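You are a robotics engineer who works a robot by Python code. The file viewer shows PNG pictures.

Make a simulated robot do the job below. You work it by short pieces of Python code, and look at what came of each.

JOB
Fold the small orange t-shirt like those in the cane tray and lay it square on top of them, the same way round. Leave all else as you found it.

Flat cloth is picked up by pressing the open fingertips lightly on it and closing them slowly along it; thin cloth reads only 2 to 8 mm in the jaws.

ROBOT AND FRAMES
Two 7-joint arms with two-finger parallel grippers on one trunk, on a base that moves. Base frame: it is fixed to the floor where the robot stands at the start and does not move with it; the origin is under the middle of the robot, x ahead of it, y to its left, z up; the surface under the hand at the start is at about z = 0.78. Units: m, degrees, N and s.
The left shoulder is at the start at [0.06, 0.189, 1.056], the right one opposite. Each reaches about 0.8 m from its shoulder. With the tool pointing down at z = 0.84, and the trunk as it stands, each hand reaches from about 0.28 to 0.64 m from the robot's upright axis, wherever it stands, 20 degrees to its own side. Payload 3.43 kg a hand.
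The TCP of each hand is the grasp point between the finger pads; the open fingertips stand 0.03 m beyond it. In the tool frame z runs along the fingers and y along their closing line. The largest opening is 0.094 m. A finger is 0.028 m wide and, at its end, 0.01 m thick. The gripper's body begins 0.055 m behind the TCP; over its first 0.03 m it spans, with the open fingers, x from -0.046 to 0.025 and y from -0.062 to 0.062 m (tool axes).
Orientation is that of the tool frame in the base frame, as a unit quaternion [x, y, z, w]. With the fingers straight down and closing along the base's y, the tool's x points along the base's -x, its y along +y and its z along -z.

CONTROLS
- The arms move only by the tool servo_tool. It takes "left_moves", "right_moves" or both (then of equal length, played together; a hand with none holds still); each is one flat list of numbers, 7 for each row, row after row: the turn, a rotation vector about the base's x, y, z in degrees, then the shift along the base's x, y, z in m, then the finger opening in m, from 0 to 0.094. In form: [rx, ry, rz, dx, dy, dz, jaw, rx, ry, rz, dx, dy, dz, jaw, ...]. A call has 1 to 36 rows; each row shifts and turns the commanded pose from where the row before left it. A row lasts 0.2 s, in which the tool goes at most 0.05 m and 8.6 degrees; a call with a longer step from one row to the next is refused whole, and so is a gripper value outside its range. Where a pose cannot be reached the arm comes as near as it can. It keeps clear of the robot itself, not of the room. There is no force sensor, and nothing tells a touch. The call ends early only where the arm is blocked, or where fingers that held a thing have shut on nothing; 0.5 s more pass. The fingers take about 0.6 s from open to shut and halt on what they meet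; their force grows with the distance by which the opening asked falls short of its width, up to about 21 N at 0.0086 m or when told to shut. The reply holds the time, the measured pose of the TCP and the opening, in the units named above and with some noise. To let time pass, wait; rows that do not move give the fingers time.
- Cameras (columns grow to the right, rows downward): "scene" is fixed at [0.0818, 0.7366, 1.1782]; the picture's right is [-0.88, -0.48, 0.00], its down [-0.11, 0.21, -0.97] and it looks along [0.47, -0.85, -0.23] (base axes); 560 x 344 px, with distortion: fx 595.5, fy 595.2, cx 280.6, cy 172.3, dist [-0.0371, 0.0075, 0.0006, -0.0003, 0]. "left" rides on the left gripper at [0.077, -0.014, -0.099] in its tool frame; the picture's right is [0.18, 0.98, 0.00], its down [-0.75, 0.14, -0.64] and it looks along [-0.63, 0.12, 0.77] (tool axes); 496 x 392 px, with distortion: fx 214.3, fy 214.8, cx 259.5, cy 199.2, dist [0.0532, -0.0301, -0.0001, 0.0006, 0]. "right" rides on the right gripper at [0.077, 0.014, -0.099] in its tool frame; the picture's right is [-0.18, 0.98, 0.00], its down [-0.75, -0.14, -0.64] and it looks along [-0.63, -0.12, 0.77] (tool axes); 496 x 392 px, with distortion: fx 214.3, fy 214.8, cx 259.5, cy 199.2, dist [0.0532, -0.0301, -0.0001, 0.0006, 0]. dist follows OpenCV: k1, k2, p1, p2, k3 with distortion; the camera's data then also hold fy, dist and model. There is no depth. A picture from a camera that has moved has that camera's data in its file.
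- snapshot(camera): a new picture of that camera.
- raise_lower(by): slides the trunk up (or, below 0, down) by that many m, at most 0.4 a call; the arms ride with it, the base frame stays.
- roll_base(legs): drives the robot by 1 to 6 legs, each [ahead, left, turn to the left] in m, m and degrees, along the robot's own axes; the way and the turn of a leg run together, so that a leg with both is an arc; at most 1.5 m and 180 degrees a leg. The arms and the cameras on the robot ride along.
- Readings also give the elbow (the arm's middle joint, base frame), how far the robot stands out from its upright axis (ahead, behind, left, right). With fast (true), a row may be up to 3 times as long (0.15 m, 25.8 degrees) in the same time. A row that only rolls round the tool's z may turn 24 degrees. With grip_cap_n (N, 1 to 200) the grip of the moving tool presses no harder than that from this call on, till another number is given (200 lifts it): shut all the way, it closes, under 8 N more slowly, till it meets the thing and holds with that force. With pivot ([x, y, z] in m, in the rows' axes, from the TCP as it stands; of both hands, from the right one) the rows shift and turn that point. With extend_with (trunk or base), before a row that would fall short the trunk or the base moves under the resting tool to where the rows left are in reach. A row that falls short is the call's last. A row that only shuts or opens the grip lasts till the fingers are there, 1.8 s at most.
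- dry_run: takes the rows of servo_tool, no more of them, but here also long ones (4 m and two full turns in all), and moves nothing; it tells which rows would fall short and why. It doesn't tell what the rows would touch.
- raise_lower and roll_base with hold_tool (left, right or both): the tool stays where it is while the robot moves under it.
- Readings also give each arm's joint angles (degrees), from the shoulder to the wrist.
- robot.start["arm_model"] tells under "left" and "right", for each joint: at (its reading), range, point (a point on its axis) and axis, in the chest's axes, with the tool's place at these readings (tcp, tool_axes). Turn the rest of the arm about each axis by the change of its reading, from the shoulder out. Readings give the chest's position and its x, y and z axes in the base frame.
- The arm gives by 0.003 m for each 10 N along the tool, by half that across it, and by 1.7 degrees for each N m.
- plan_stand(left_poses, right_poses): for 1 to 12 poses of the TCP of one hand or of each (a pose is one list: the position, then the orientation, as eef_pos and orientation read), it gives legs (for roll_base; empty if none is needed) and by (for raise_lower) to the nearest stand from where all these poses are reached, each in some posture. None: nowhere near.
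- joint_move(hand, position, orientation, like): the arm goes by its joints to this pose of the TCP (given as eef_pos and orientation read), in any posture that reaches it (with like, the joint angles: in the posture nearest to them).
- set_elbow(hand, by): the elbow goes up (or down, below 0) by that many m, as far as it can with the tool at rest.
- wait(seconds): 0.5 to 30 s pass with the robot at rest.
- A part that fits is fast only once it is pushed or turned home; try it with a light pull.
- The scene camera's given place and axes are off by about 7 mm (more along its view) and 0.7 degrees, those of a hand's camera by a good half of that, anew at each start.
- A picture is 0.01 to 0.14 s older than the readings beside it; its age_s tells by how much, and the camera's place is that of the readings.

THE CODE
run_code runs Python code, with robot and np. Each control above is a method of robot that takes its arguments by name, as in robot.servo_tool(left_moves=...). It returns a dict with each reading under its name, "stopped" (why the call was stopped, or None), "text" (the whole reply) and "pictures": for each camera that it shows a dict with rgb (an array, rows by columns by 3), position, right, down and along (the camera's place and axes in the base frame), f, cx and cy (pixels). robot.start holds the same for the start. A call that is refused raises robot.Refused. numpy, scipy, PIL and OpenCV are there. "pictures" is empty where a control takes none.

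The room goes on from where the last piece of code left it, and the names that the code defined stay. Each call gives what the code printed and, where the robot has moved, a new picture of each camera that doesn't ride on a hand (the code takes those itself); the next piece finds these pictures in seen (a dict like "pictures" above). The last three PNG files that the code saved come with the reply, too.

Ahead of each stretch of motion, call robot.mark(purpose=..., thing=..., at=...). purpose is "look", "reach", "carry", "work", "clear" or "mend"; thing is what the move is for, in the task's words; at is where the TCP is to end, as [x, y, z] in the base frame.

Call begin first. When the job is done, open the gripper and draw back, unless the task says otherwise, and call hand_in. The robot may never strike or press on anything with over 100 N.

Request:
begin()

```text
The code runs in /workdir/runs/start0.
time_s: 0.0
left_eef_pos: [0.4817, 0.0401, 0.9631]
left_orientation: [0.002, 1.0, 0.002, -0.002]
left_opening: 0.094
left_joint angles: [-19.5, 30.6, 7.2, 87.6, -0.1, 54.8, 19.3]
left_elbow: [0.2541, 0.1201, 1.2971]
right_eef_pos: [0.3071, -0.2809, 1.0008]
right_orientation: [0.001, 1.0, -0.001, 0.004]
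right_opening: 0.094
right_joint angles: [20.5, 4.5, -5.3, 135.9, 0.1, 44.3, -20.4]
right_elbow: [0.1021, -0.2052, 1.3741]
trunk travel left (down, up): [-0.628, 0.362]
robot x, y, heading: [-0.0009, 0.0027, -0.2]
stands out: [0.53, 0.23, 0.27, 0.34]
chest position: [0.0015, -0.0007, 1.056]
chest axes: [[1.0, 0.0, -0.0013], [0.0, 1.0, 0.0006], [0.0013, -0.0006, 1.0]]
at 0 s; pictures: scene
```

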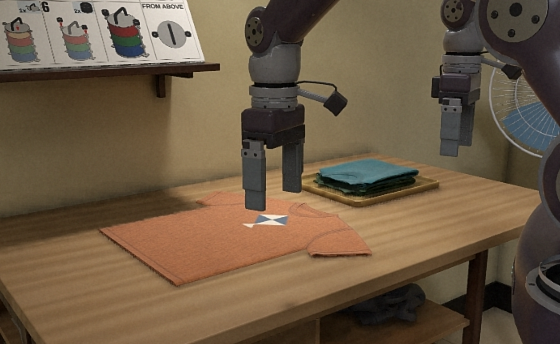

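```python
from PIL import Image
import cv2, pickle
print(robot.start.keys())
def save(p, name, s=2):
    im=Image.fromarray(p['rgb']); im=im.resize((im.width*s, im.height*s), Image.LANCZOS); im.save(name)
P={}
for c in ['scene','left','right']:
    r=robot.snapshot(camera=c)
    p=r['pictures'][c]; P[c]=p
    print(c,{k:v for k,v in p.items() if k!='rgb'})
    save(p,c+'.png',3 if c=='scene' else 2)
print(r['text'])
print(robot.start['arm_model'])
```

```text
dict_keys(['stopped', 'text', 'time_s', 'left_eef_pos', 'left_orientation', 'left_opening', 'left_joint angles', 'left_elbow', 'right_eef_pos', 'right_orientation', 'right_opening', 'right_joint angles', 'right_elbow', 'trunk travel left (down, up)', 'robot x, y, heading', 'stands out', 'chest position', 'chest axes', 'pictures', 'arm_model'])
scene {'position': array([0.0818, 0.7366, 1.1782]), 'right': array([-0.876 , -0.4824,  0.    ]), 'down': array([-0.113 ,  0.2051, -0.9722]), 'along': array([ 0.469 , -0.8516, -0.2342]), 'f': 595.5, 'cx': 280.6, 'cy': 172.3, 'fy': 595.2, 'dist': array([-0.0371,  0.0075,  0.0006, -0.0003,  0.    ]), 'model': 'radial', 'age_s': 0.082}
left {'position': array([0.405 , 0.0271, 1.0633]), 'right': array([-0.1815,  0.9833,  0.0027]), 'down': array([0.7562, 0.1377, 0.6397]), 'along': array([ 0.6286,  0.1182, -0.7687]), 'f': 214.3, 'cx': 259.5, 'cy': 199.2, 'fy': 214.8, 'dist': array([ 0.0532, -0.0301, -0.0001,  0.0006,  0.    ]), 'model': 'radial', 'age_s': 0.025}
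right {'position': array([ 0.2282, -0.2665,  1.1005]), 'right': array([ 0.1854,  0.9827, -0.0012]), 'down': array([ 0.7485, -0.1405,  0.648 ]), 'along': array([ 0.6366, -0.1211, -0.7615]), 'f': 214.3, 'cx': 259.5, 'cy': 199.2, 'fy': 214.8, 'dist': array([ 0.0532, -0.0301, -0.0001,  0.0006,  0.    ]), 'model': 'radial', 'age_s': 0.045}
taken
{'left': {'at': [-19.45, 30.58, 7.21, 87.56, -0.11, 54.78, 19.31], 'range': [[-129.0, 129.0], [-18.0, 155.0], [-26.0, 95.0], [2.0, 147.0], [-164.0, 164.0], [-115.0, 55.0], [-172.0, 172.0]], 'point': [[0.0588, 0.1894, -0.0996], [0.0586, 0.1895, 0.0004], [0.1346, 0.1627, 0.1372], [0.2521, 0.1212, 0.2416], [0.3376, 0.091, 0.2199], [0.4792, 0.041, 0.1137], [0.4792, 0.0411, 0.0437]], 'axis': [[-0.0013, 0.0006, 1.0], [0.333, 0.9429, -0.0002], [0.333, 0.9429, -0.0002], [0.333, 0.9429, -0.0002], [-0.7699, 0.272, 0.5773], [0.334, 0.9426, 0.0014], [0.0003, -0.0016, 1.0]], 'slides': [False, False, False, False, False, False, False], 'tcp': [0.4791, 0.0413, -0.0913], 'tool_axes': [[-1.0, 0.0036, 0.0003], [0.0036, 1.0, 0.0016], [-0.0003, 0.0016, -1.0]]}, 'right': {'at': [20.48, 4.49, -5.27, 135.89, 0.08, 44.34, -20.4], 'range': [[-129.0, 129.0], [-18.0, 155.0], [-26.0, 95.0], [2.0, 147.0], [-164.0, 164.0], [-115.0, 55.0], [-172.0, 172.0]], 'point': [[0.0588, -0.1882, -0.0994], [0.0586, -0.1882, 0.0006], [0.0701, -0.1924, 0.1589], [0.1003, -0.2037, 0.3181], [0.1806, -0.2337, 0.2814], [0.3024, -0.2792, 0.1513], [0.3031, -0.2794, 0.0813]], 'axis': [[0.0013, -0.0006, -1.0], [0.3498, 0.9368, -0.0001], [0.3498, 0.9368, -0.0001], [0.3498, 0.9368, -0.0001], [0.6621, -0.2473, -0.7075], [0.3507, 0.9365, 0.0008], [0.0105, -0.0031, -0.9999]], 'slides': [False, False, False, False, False, False, False], 'tcp': [0.3046, -0.2798, -0.0537], 'tool_axes': [[-0.9999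, 0.0022, -0.0105], [0.0023, 1.0, -0.0031], [0.0105, -0.0031, -0.9999]]}}
at 0 s; pictures: scene.png, left.png, right.png
```

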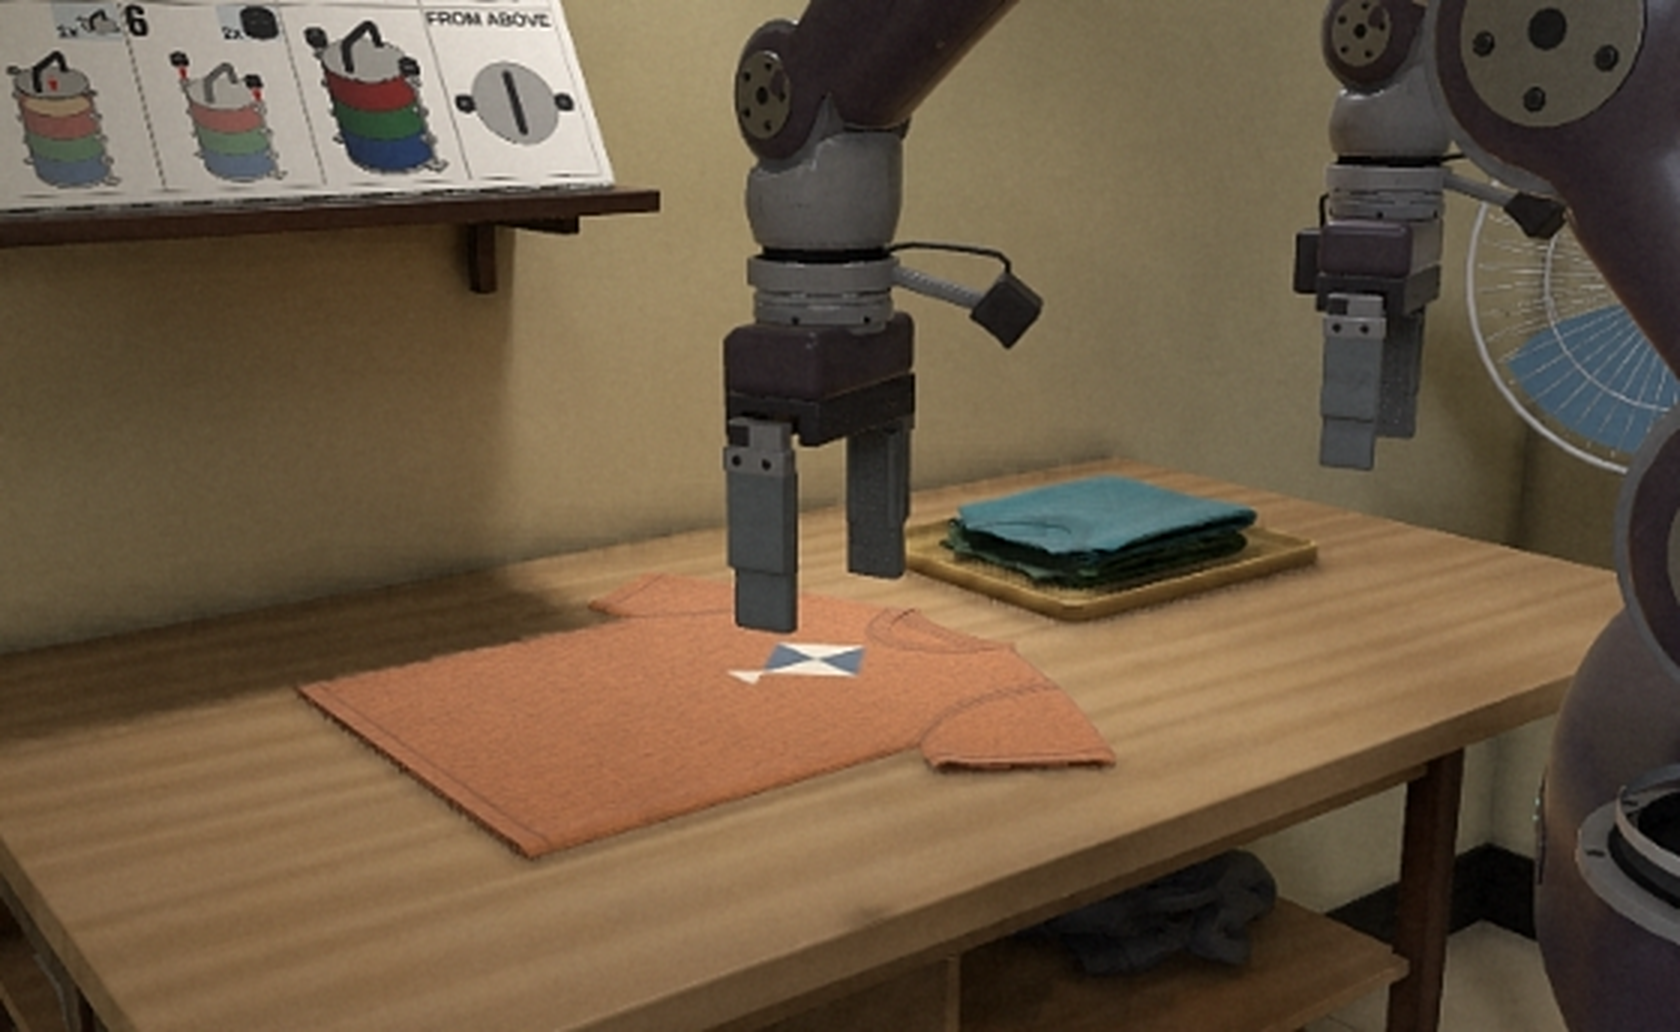

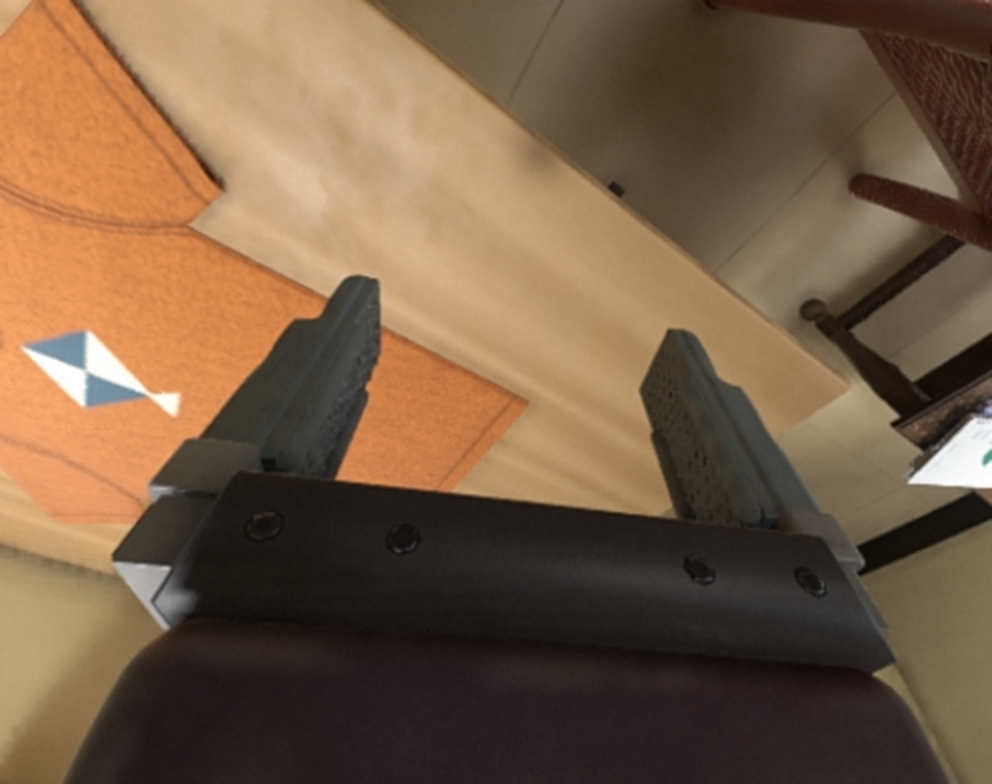

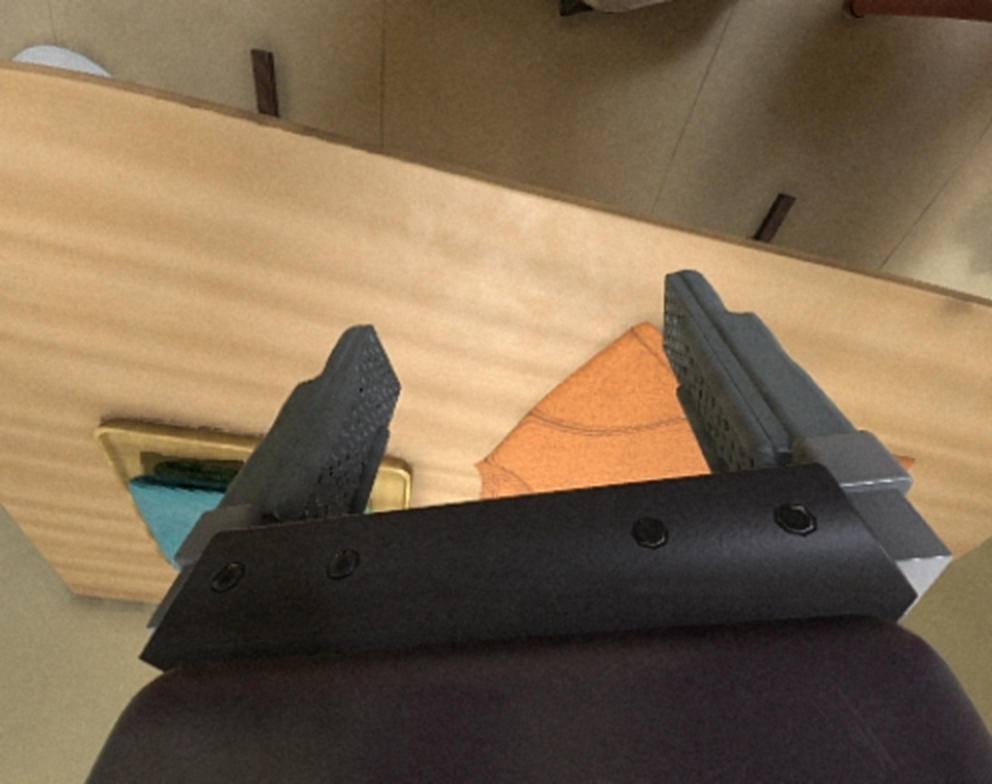

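```python
def Kd(p):
    return np.array([[p['f'],0,p['cx']],[0,p['fy'],p['cy']],[0,0,1.]]), np.array(p['dist'],float)
def Rm(p): return np.array([p['right'],p['down'],p['along']])
def proj(p,X):
    X=np.asarray(X,float).reshape(-1,3)
    c=(X-p['position'])@Rm(p).T
    x=c[:,0]/c[:,2]; y=c[:,1]/c[:,2]
    k1,k2,p1,p2,k3=p['dist']; r2=x*x+y*y
    d=1+k1*r2+k2*r2*r2+k3*r2**3
    xd=x*d+2*p1*x*y+p2*(r2+2*x*x); yd=y*d+p1*(r2+2*y*y)+2*p2*x*y
    uv=np.stack([p['f']*xd+p['cx'],p['fy']*yd+p['cy']],1)
    uv[(c[:,2]<=0.01)|(r2>3.0)]=-1000
    return uv
def ray(p,uv):
    K,D=Kd(p)
    n=cv2.undistortPoints(np.array(uv,float).reshape(-1,1,2),K,D).reshape(-1,2)
    d=np.c_[n,np.ones(len(n))]@Rm(p)
    return d/np.linalg.norm(d,axis=1)[:,None]
def hit(p,uv,z=0.78):
    d=ray(p,uv); t=(z-p['position'][2])/d[:,2]
    return p['position']+d*t[:,None]
def tri(obs):
    A=np.zeros((3,3));b=np.zeros(3)
    for p,uv in obs:
        d=ray(p,uv)[0]; M=np.eye(3)-np.outer(d,d); A+=M;b+=M@p['position']
    X=np.linalg.solve(A,b)
    return X,[np.round(proj(p,X)[0]-np.array(uv),1) for p,uv in obs]
def ortho(p,z=0.78,xr=(0.2,0.95),yr=(-0.75,0.45),res=0.001,grid=0.05,name=None):
    # picture up=+x, left=+y
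    xs=np.arange(xr[1],xr[0],-res); ys=np.arange(yr[1],yr[0],-res)
    Y,X=np.meshgrid(ys,xs)
    uv=proj(p,np.stack([X.ravel(),Y.ravel(),np.full(X.size,z)],1)).astype(np.float32)
    im=cv2.remap(p['rgb'],uv[:,0].reshape(X.shape),uv[:,1].reshape(X.shape),cv2.INTER_CUBIC)
    im=np.ascontiguousarray(im)
    if grid:
        ov=im.copy()
        for x in np.arange(np.ceil(xr[0]/grid)*grid,xr[1],grid):
            r=int(round((xr[1]-x)/res)); cv2.line(ov,(0,r),(im.shape[1],r),(255,255,255),1)
        for y in np.arange(np.ceil(yr[0]/grid)*grid,yr[1],grid):
            c=int(round((yr[1]-y)/res)); cv2.line(ov,(c,0),(c,im.shape[0]),(255,255,255),1)
        im=cv2.addWeighted(ov,0.25,im,0.75,0)
        for x in np.arange(np.ceil(xr[0]/grid)*grid,xr[1],grid):
            r=int(round((xr[1]-x)/res)); cv2.putText(im,'%.2f'%x,(0,r+4),cv2.FONT_HERSHEY_SIMPLEX,0.4,(255,255,0),1)
        for y in np.arange(np.ceil(yr[0]/grid)*grid,yr[1],grid):
            c=int(round((yr[1]-y)/res)); cv2.putText(im,'%.2f'%y,(c-16,12),cv2.FONT_HERSHEY_SIMPLEX,0.4,(255,255,0),1)
    if name: Image.fromarray(im).save(name)
    return im
ortho(P['scene'],name='o1.png'); ortho(P['left'],name='o2.png')
def crop(p,box,s,name):
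    im=Image.fromarray(p['rgb']).crop(box); im=im.resize((im.width*s,im.height*s),Image.BICUBIC); im.save(name)
crop(P['scene'],(290,140,450,220),9,'c.png')
```

```text
at 0 s; pictures: o1.png, o2.png, c.png
```

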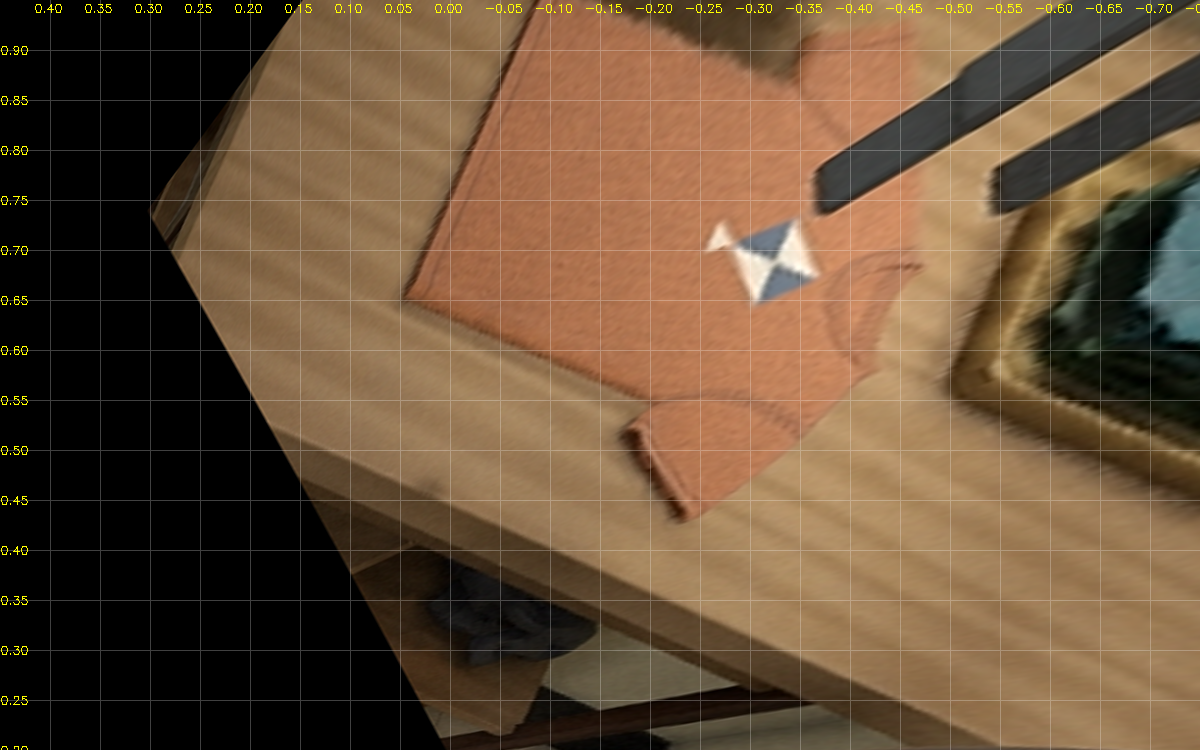

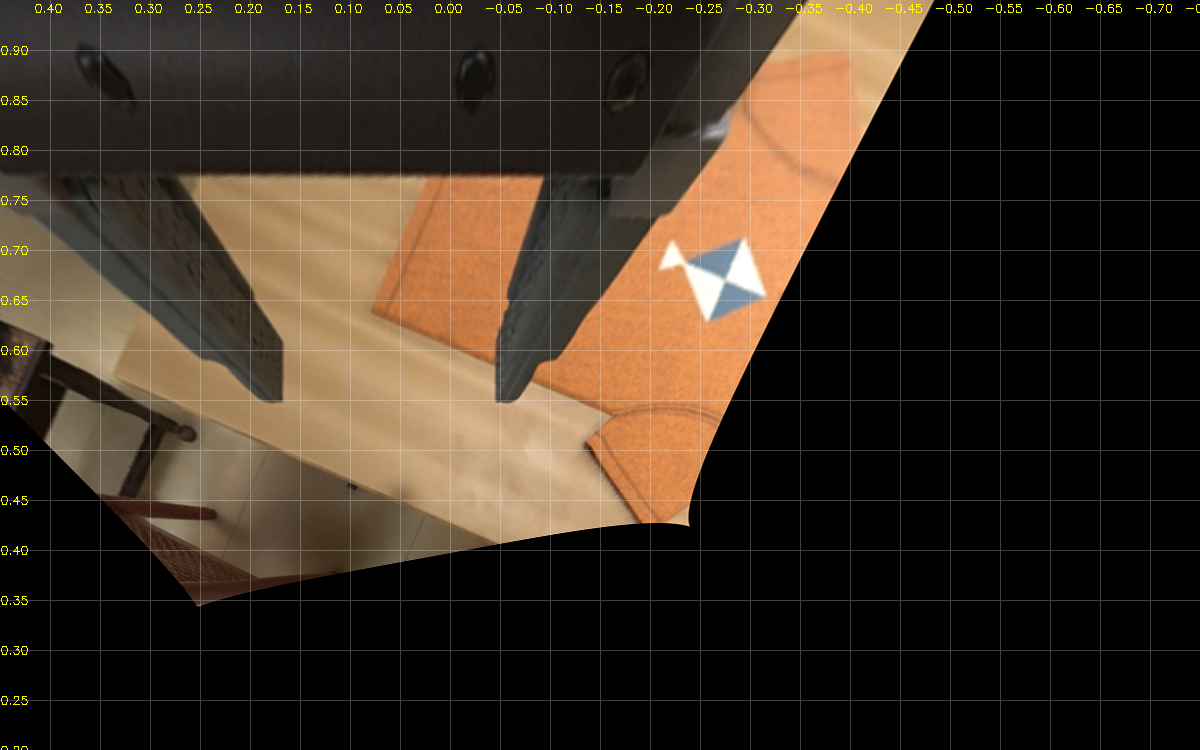

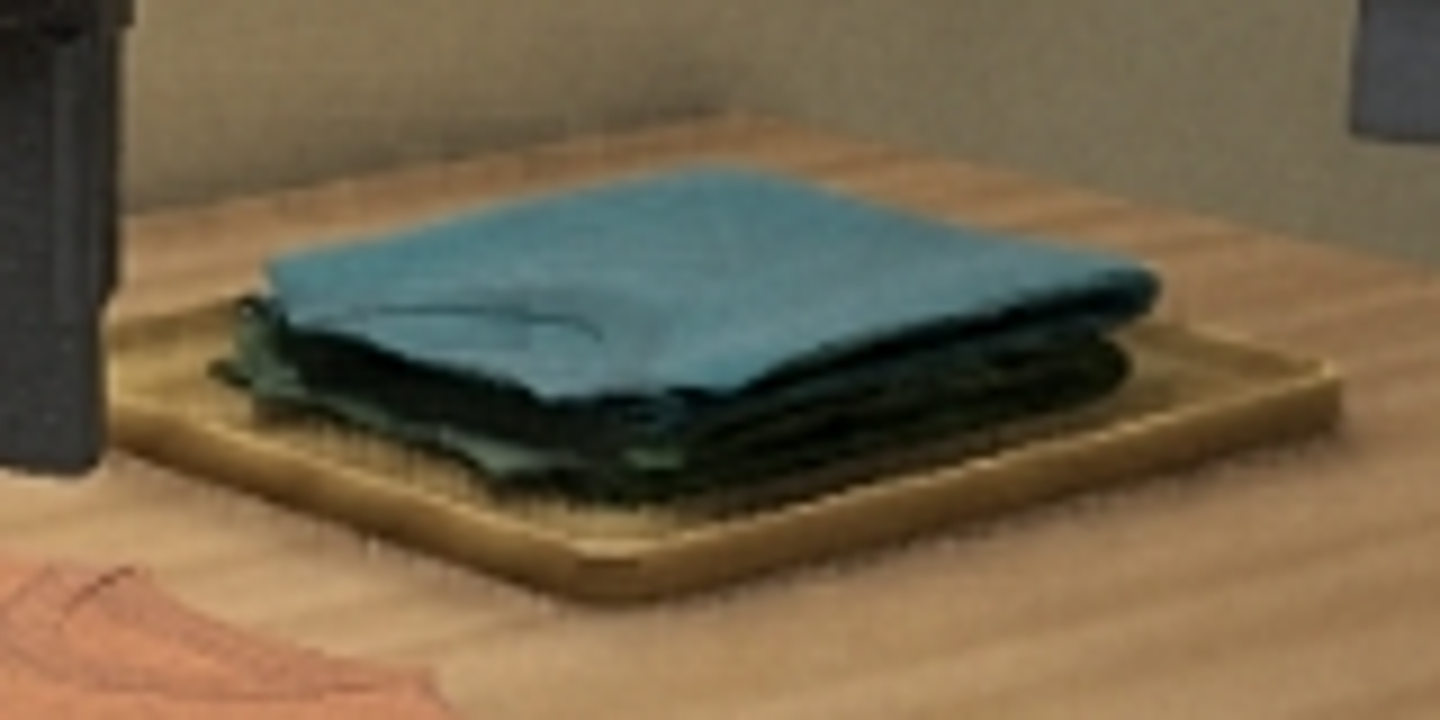

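```python
obs={
'kite':[(P['scene'],(815/3-.33,659/3-.33)),(P['left'],(86/2-.25,371/2-.25))],
'hem':[(P['scene'],(531/3-.33,855/3-.33)),(P['left'],(528/2-.25,402/2-.25))],
'pit':[(P['scene'],(919/3-.33,745/3-.33)),(P['left'],(190/2-.25,227/2-.25))],
'slv_in':[(P['scene'],(932/3-.33,765/3-.33)),(P['left'],(222/2-.25,189/2-.25))],
'slv_out':[(P['scene'],(1114/3-.33,762/3-.33)),(P['right'],(641/2-.25,322/2-.25))],
'collar':[(P['scene'],(1013/3-.33,645/3-.33)),(P['right'],(476/2-.25,463/2-.25))],
'tray1':[(P['scene'],(1315/3-.33,545/3-.33)),(P['right'],(99/2-.25,428/2-.25))],
'tray2':[(P['scene'],(1068/3-.33,603/3-.33)),(P['right'],(408/2-.25,466/2-.25))],
'blue':[(P['scene'],(1256/3-.33,513/3-.33)),(P['right'],(130/2-.25,478/2-.25))],
}
for k,o in obs.items():
    X,e=tri(o); print(k,np.round(X,3),e)
ortho(P['right'],name='o2.png',xr=(0.05,0.8),yr=(-1.0,0.2))
ortho(P['scene'],z=0.80,name='o1.png',xr=(0.15,1.15),yr=(-1.1,0.4),res=0.0012)
ortho(P['scene'],z=0.85,name='o3.png',xr=(0.35,0.9),yr=(-0.9,-0.2),res=0.0006)
```

```text
kite [ 0.642 -0.242  0.811] [array([-0.,  0.]), array([0., 0.])]
hem [0.626 0.076 0.798] [array([0.7, 0.6]), array([0.1, 0.8])]
pit [ 0.52  -0.144  0.806] [array([-1.9, -0.4]), array([-1.7, -3.2])]
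slv_in [ 0.498 -0.121  0.805] [array([-0.7, -0.1]), array([-0.6, -1.1])]
slv_out [ 0.42  -0.204  0.794] [array([-1. , -0.8]), array([-0.3, -1.4])]
collar [ 0.559 -0.376  0.797] [array([-0.5, -0.6]), array([-0.1, -0.8])]
tray1 [ 0.428 -0.693  0.815] [array([-0.8, -0.5]), array([-0.6, -1.1])]
tray2 [ 0.541 -0.442  0.81 ] [array([0.6, 0.8]), array([0.1, 1.1])]
blue [ 0.474 -0.682  0.838] [array([-0.3, -0.2]), array([-0.2, -0.4])]
at 0 s; pictures: o2.png, o1.png, o3.png
```

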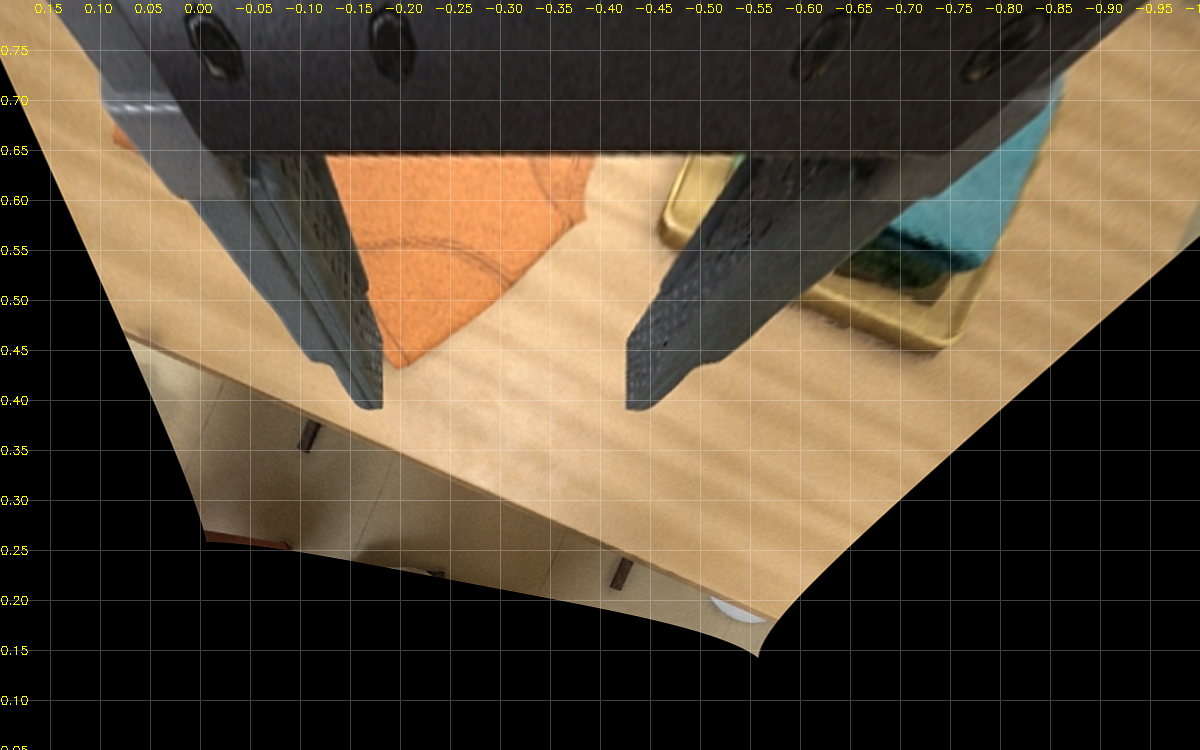

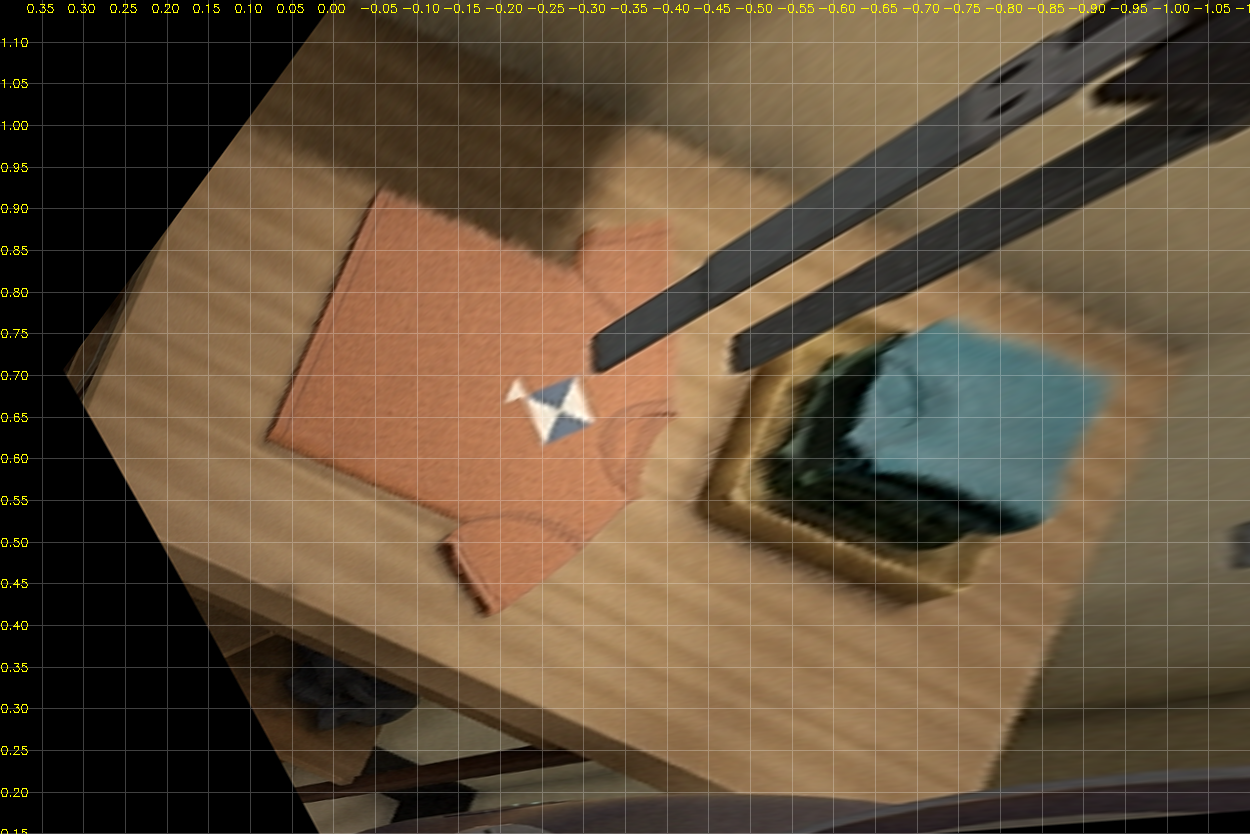

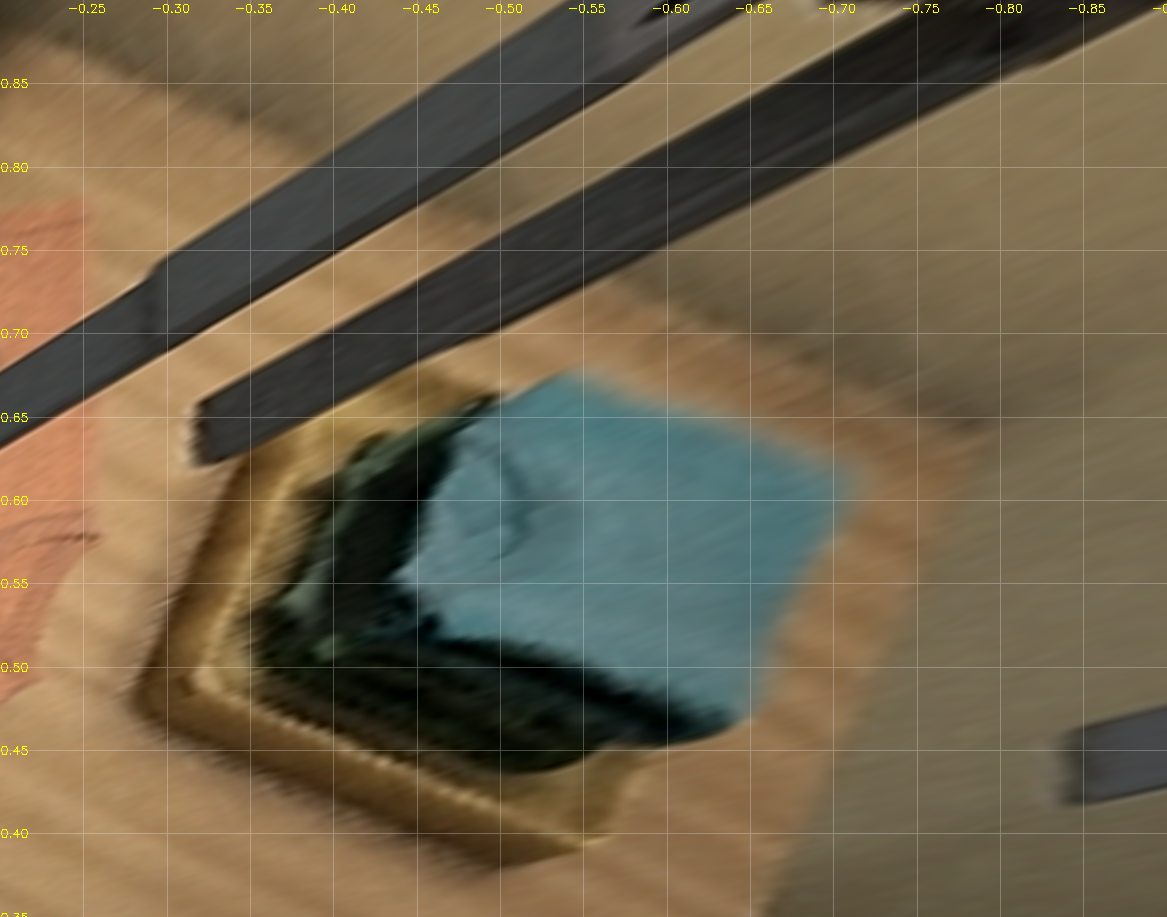

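```python
def snap(c,n=1):
    ps=[robot.snapshot(camera=c)['pictures'][c] for i in range(n)]
    p=dict(ps[-1]); p['rgb']=np.mean([q['rgb'].astype(float) for q in ps],0).round().astype(np.uint8)
    return p
S0=snap('scene',8)
def cropg(p,box,s,name,g=1.0):
    a=(255*(p['rgb']/255.)**g).astype(np.uint8)
    im=Image.fromarray(a).crop(box); im=im.resize((im.width*s,im.height*s),Image.LANCZOS); im.save(name)
cropg(S0,(295,145,445,215),10,'c.png',0.55)
cropg(S0,(300,0,560,344),4,'d.png',0.6)
cropg(S0,(90,180,390,300),5,'e.png',0.9)
# table edge
for z in [0.785,0.795]:
    e=hit(P['right'],[(5,34),(200,80),(490,153)],z); print(e, np.degrees(np.arctan2(e[-1,0]-e[0,0],e[-1,1]-e[0,1])))
    e=hit(P['left'],[(190,6),(300,91),(424,194)],z); print(e, np.degrees(np.arctan2(e[-1,0]-e[0,0],e[-1,1]-e[0,1])))
th=np.radians(-24); U=np.array([np.cos(th),np.sin(th),0]); V=np.array([-np.sin(th),np.cos(th),0])
# rays of the trunk outline: nearest pass by the upright axis
for uv in [(513,283),(520,230),(540,202),(516,320),(525,343),(480,30)]:
    d=ray(S0,uv)[0]; o=S0['position']; t=-(o[:2]@d[:2])/(d[:2]@d[:2]); X=o+t*d; print(uv,np.round(X,3),np.linalg.norm(X[:2]).round(3))
# wall: table back edge
e=hit(S0,[(0,217),(200,181),(370,153)],0.795); print('back',e@U,e@V)
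for uv in [(219,66),(0,77),(160,96),(204,61),(186,0)]:
    d=ray(S0,uv)[0]; o=S0['position']
    print(uv,[(u,np.round((o+d*(u-o@U)/(d@U))@V,3),np.round((o+d*(u-o@U)/(d@U))[2],3)) for u in (0.9,0.95,1.0,1.08)])
```

```text
[[ 0.18416531 -0.56601664  0.785     ]
 [ 0.27822794 -0.35511059  0.785     ]
 [ 0.46479131  0.06385707  0.785     ]] 24.014282742851478
[[ 0.40951544 -0.03871694  0.785     ]
 [ 0.46103804  0.08679798  0.785     ]
 [ 0.573863    0.33097111  0.785     ]] 23.967892990909537
[[ 0.18556102 -0.55652325  0.795     ]
 [ 0.27664227 -0.35230202  0.795     ]
 [ 0.45729238  0.05338616  0.795     ]] 24.01428274285148
[[ 0.40935319 -0.03635197  0.795     ]
 [ 0.45902445  0.08465288  0.795     ]
 [ 0.56779534  0.32005228  0.795     ]] 23.967892990909533
(513, 283) [0.156 0.016 0.879] 0.157
(520, 230) [0.155 0.016 0.947] 0.155
(540, 202) [0.136 0.01  0.983] 0.137
(516, 320) [0.149 0.014 0.831] 0.149
(525, 343) [0.136 0.01  0.801] 0.136
(480, 30) [0.213 0.04  1.178] 0.217
back [1.07992553 1.09237857 1.08021714] [ 0.45945333 -0.02997906 -0.63950899]
(219, 66) [(0.9, np.float64(0.022), np.float64(1.1)), (0.95, np.float64(-0.009), np.float64(1.097)), (1.0, np.float64(-0.039), np.float64(1.093)), (1.08, np.float64(-0.088), np.float64(1.088))]
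(0, 77) [(0.9, np.float64(0.468), np.float64(1.099)), (0.95, np.float64(0.457), np.float64(1.095)), (1.0, np.float64(0.447), np.float64(1.092)), (1.08, np.float64(0.43), np.float64(1.086))]
(160, 96) [(0.9, np.float64(0.165), np.float64(1.045)), (0.95, np.float64(0.14), np.float64(1.039)), (1.0, np.float64(0.116), np.float64(1.033)), (1.08, np.float64(0.078), np.float64(1.023))]
(204, 61) [(0.9, np.float64(0.059), np.float64(1.112)), (0.95, np.float64(0.03), np.float64(1.109)), (1.0, np.float64(0.001), np.float64(1.106)), (1.08, np.float64(-0.045), np.float64(1.102))]
(186, 0) [(0.9, np.float64(0.097), np.float64(1.237)), (0.95, np.float64(0.07), np.float64(1.24)), (1.0, np.float64(0.043), np.float64(1.242)), (1.08, np.float64(-0.001), np.float64(1.247))]
at 0 s; pictures: c.png, d.png, e.png
```

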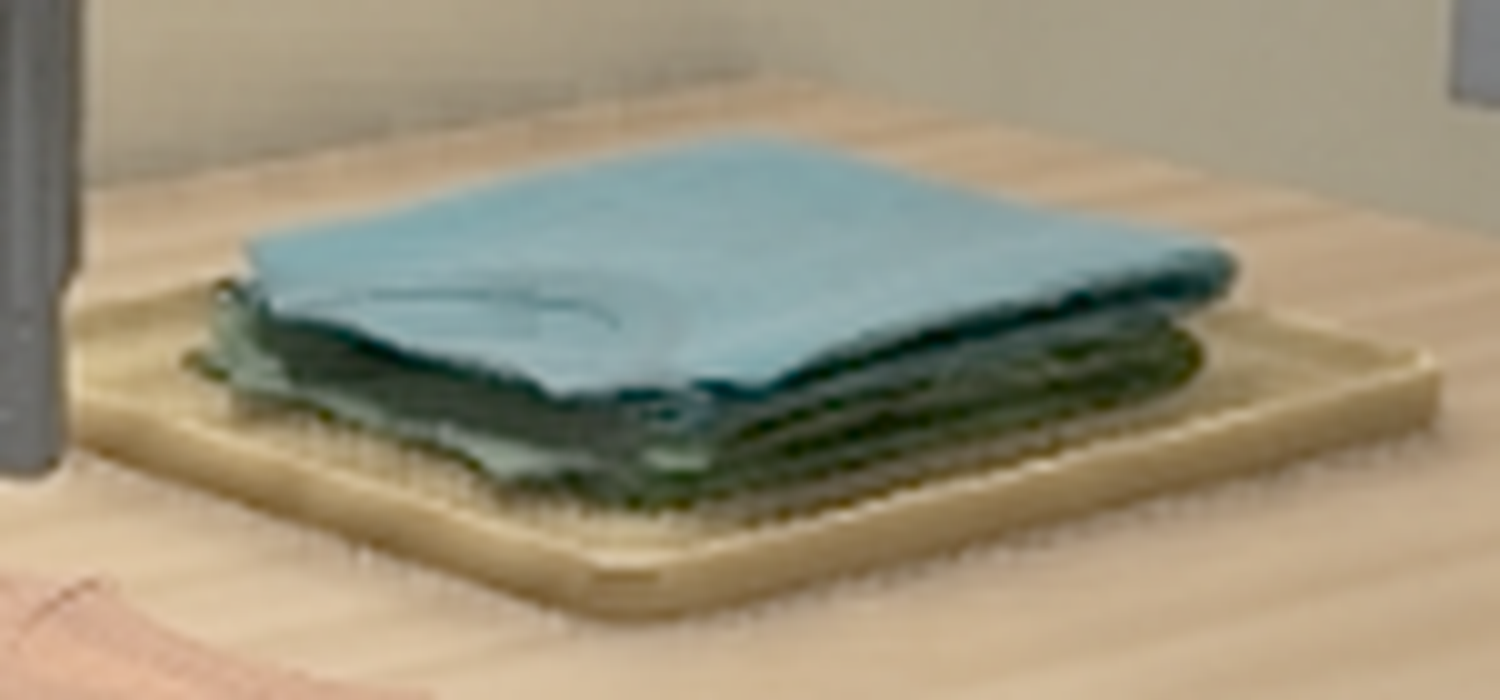

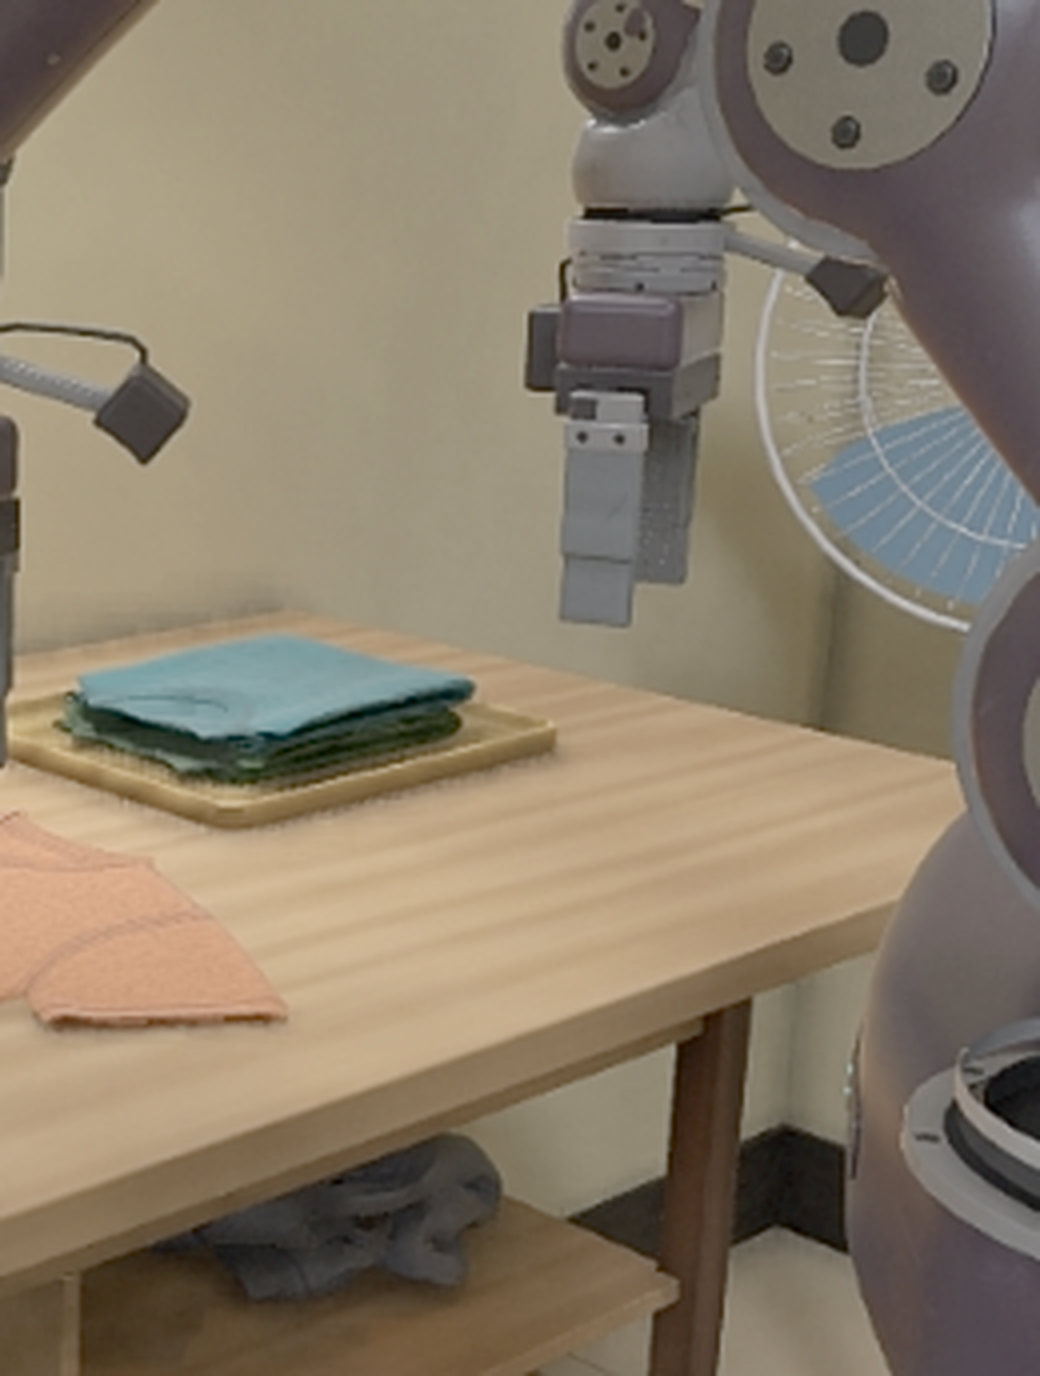

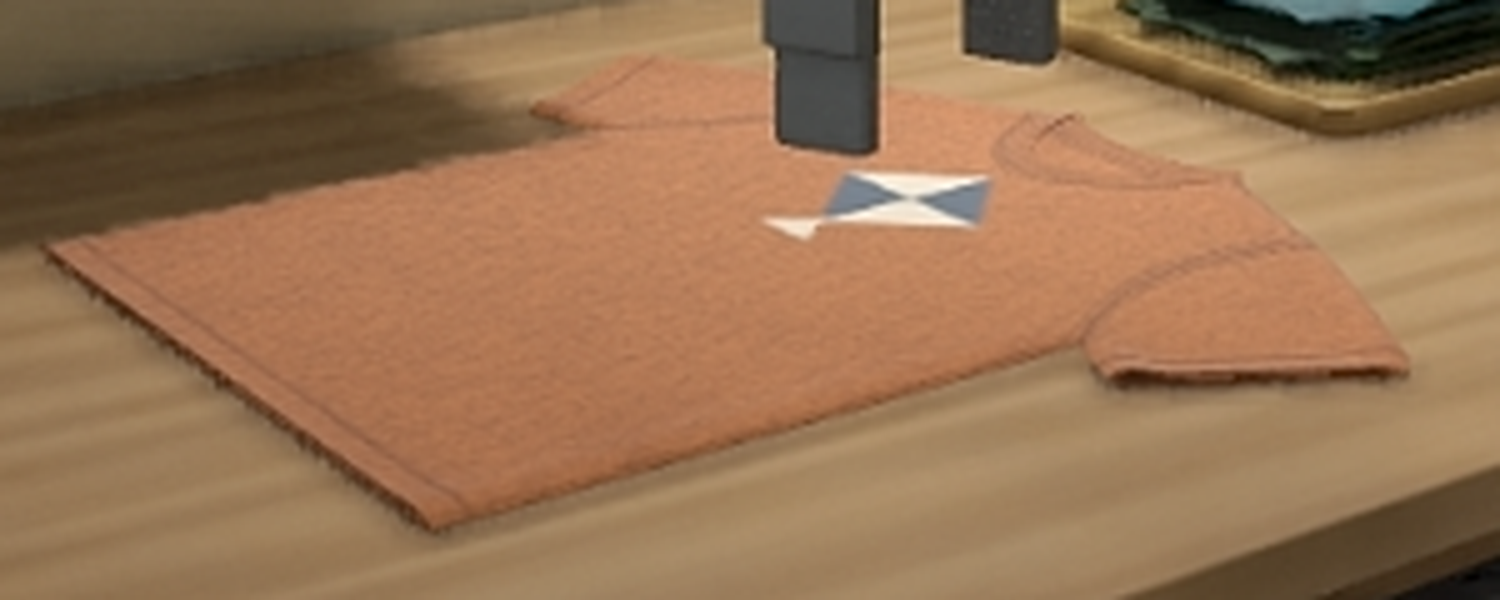

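```python
def uvz(X):
    X=np.atleast_2d(X); return np.round(np.c_[X@U,X@V,X[:,2]],3)
def W(u,v,z): return u*U+v*V+np.array([0,0,z])
for n,uv in [('chair leg',(428,92)),('chair leg2',(355,2)),('stool',(406,154)),('table leg',(308,93))]:
    print(n,hit(P['left'],uv,0.0).round(3),uvz(hit(P['left'],uv,0.0)))
print('seat',uvz(hit(P['left'],(431,17),0.45)),uvz(hit(P['left'],(494,122),0.45)))
for n,uv in [('chair leg',(428,4)),('base',(300,6)),('base',(283,7)),('leg',(393,98)),('leg',(131,25)),('fan',(25,24))]:
    print(n,hit(P['right'],uv,0.0).round(3),uvz(hit(P['right'],uv,0.0)),hit(P['right'],uv,0.2).round(3))
R0=snap('right',4)
cropg(R0,(230,0,496,70),5,'c.png',0.6)
from scipy.spatial.transform import Rotation as Ro
def ori(yaw=0,tilt=0,roll=0):
    # yaw about z from table frame; tilt>0: fingers point away from the robot (along yawed ahead); roll about yawed ahead axis
    base=Ro.from_quat([0,1,0,0])
    return Ro.from_euler('z',-24+yaw,degrees=True)*Ro.from_euler('x',roll,degrees=True)*Ro.from_euler('y',-tilt,degrees=True)*base
print(ori(0,30).apply([0,0,1]))
for t in (0,20,30,45):
    r=robot.plan_stand(left_poses=[list(W(0.85,0.30,0.82))+list(ori(0,t*0.5).as_quat())],right_poses=[list(W(0.93,0.02,0.82))+list(ori(0,t).as_quat())])
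    print(t,r['text'])
```

```text
chair leg [[0.524 0.821 0.   ]] [[0.145 0.964 0.   ]]
chair leg2 [[0.303 0.362 0.   ]] [[0.13  0.454 0.   ]]
stool [[0.82  0.913 0.   ]] [[0.378 1.167 0.   ]]
table leg [[0.621 0.293 0.   ]] [[0.448 0.52  0.   ]]
seat [[0.148 0.496 0.45 ]] [[0.171 0.867 0.45 ]]
chair leg [[0.319 0.36  0.   ]] [[0.145 0.459 0.   ]] [[0.303 0.246 0.2  ]]
base [[ 0.239 -0.115  0.   ]] [[ 0.265 -0.008  0.   ]] [[ 0.237 -0.142  0.2  ]]
base [[ 0.23  -0.178  0.   ]] [[ 0.282 -0.069  0.   ]] [[ 0.23  -0.194  0.2  ]]
leg [[0.648 0.296 0.   ]] [[0.471 0.534 0.   ]] [[0.571 0.194 0.2  ]]
leg [[ 0.171 -0.773  0.   ]] [[ 0.471 -0.636  0.   ]] [[ 0.182 -0.681  0.2  ]]
fan [[ 0.072 -1.195  0.   ]] [[ 0.552 -1.063  0.   ]] [[ 0.1   -1.026  0.2  ]]
[ 0.45677273 -0.20336832 -0.8660254 ]
0 legs: [[0.375, 0.0, 0.0], [0.0, 0.0, -15.0]]
by: 0.0
20 legs: [[0.375, 0.0, 0.0], [0.0, 0.0, -15.0]]
by: 0.0
30 legs: [[0.3, -0.075, 0.0], [0.0, 0.0, -15.0]]
by: 0.0
45 legs: [[0.3, -0.15, 0.0]]
by: 0.0
at 0 s; pictures: scene, c.png
```

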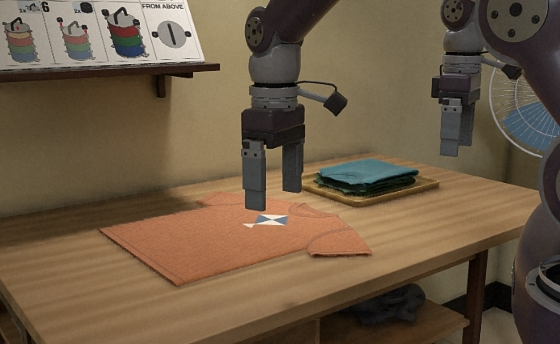

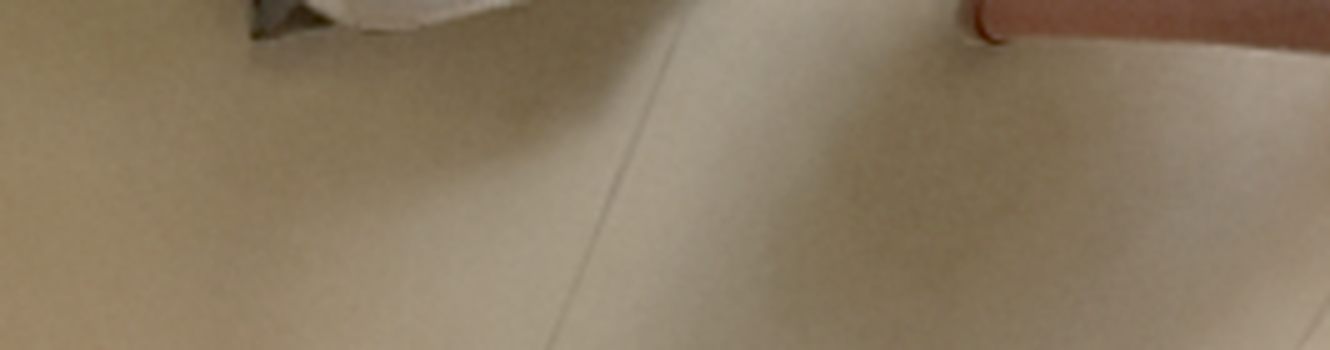

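```python
def arc_leg(cur,goal):
    x,y,h=cur; gx,gy,gh=goal
    t=np.radians(gh-h); c,s=np.cos(np.radians(h)),np.sin(np.radians(h))
    d=np.array([c*(gx-x)+s*(gy-y),-s*(gx-x)+c*(gy-y)])
    if abs(t)<1e-6: return [float(d[0]),float(d[1]),0.0]
    M=np.array([[np.sin(t),-(1-np.cos(t))],[1-np.cos(t),np.sin(t)]])/t
    a=np.linalg.solve(M,d); return [float(a[0]),float(a[1]),float(gh-h)]
g=W(0.18,0.10,0)
leg=arc_leg(robot.start['robot x, y, heading'],(g[0],g[1],-24)); print(leg,g)
robot.mark(purpose='reach',thing='small orange t-shirt',at=list(W(0.66,0.14,0.963)))
r=robot.roll_base(legs=[leg]); print(r['text'])
ST=r
print(uvz(np.array(list(r['robot x, y, heading'][:2])+[0])))
L1=snap('left',3); R1=snap('right',3); S1=snap('scene',4)
save(L1,'left.png'); save(R1,'right.png')
```

```text
[0.199630155256667, 0.05870392839207743, -23.8] [0.20511185 0.01814195 0.        ]
time_s: 2.0
left_eef_pos: [0.6661, -0.1441, 0.9627]
left_orientation: [0.209, 0.978, 0.002, -0.002]
left_opening: 0.094
left_joint angles: [-19.4, 30.7, 7.1, 87.4, -0.1, 55.0, 19.3]
left_elbow: [0.4889, 0.022, 1.2969]
right_eef_pos: [0.3764, -0.3673, 0.9998]
right_orientation: [0.208, 0.978, -0.002, 0.002]
right_opening: 0.094
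right_joint angles: [20.5, 4.6, -5.2, 135.8, 0.1, 44.4, -20.4]
right_elbow: [0.2191, -0.2139, 1.374]
trunk travel left (down, up): [-0.628, 0.362]
robot x, y, heading: [0.2089, 0.0155, -24.0]
stands out: [0.53, 0.25, 0.27, 0.34]
chest position: [0.2101, 0.0131, 1.056]
chest axes: [[0.9145, -0.4045, -0.0022], [0.4045, 0.9145, 0.0006], [0.0018, -0.0014, 1.0]]
[[0.185 0.099 0.   ]]
at 2 s; pictures: scene, left.png, right.png
```

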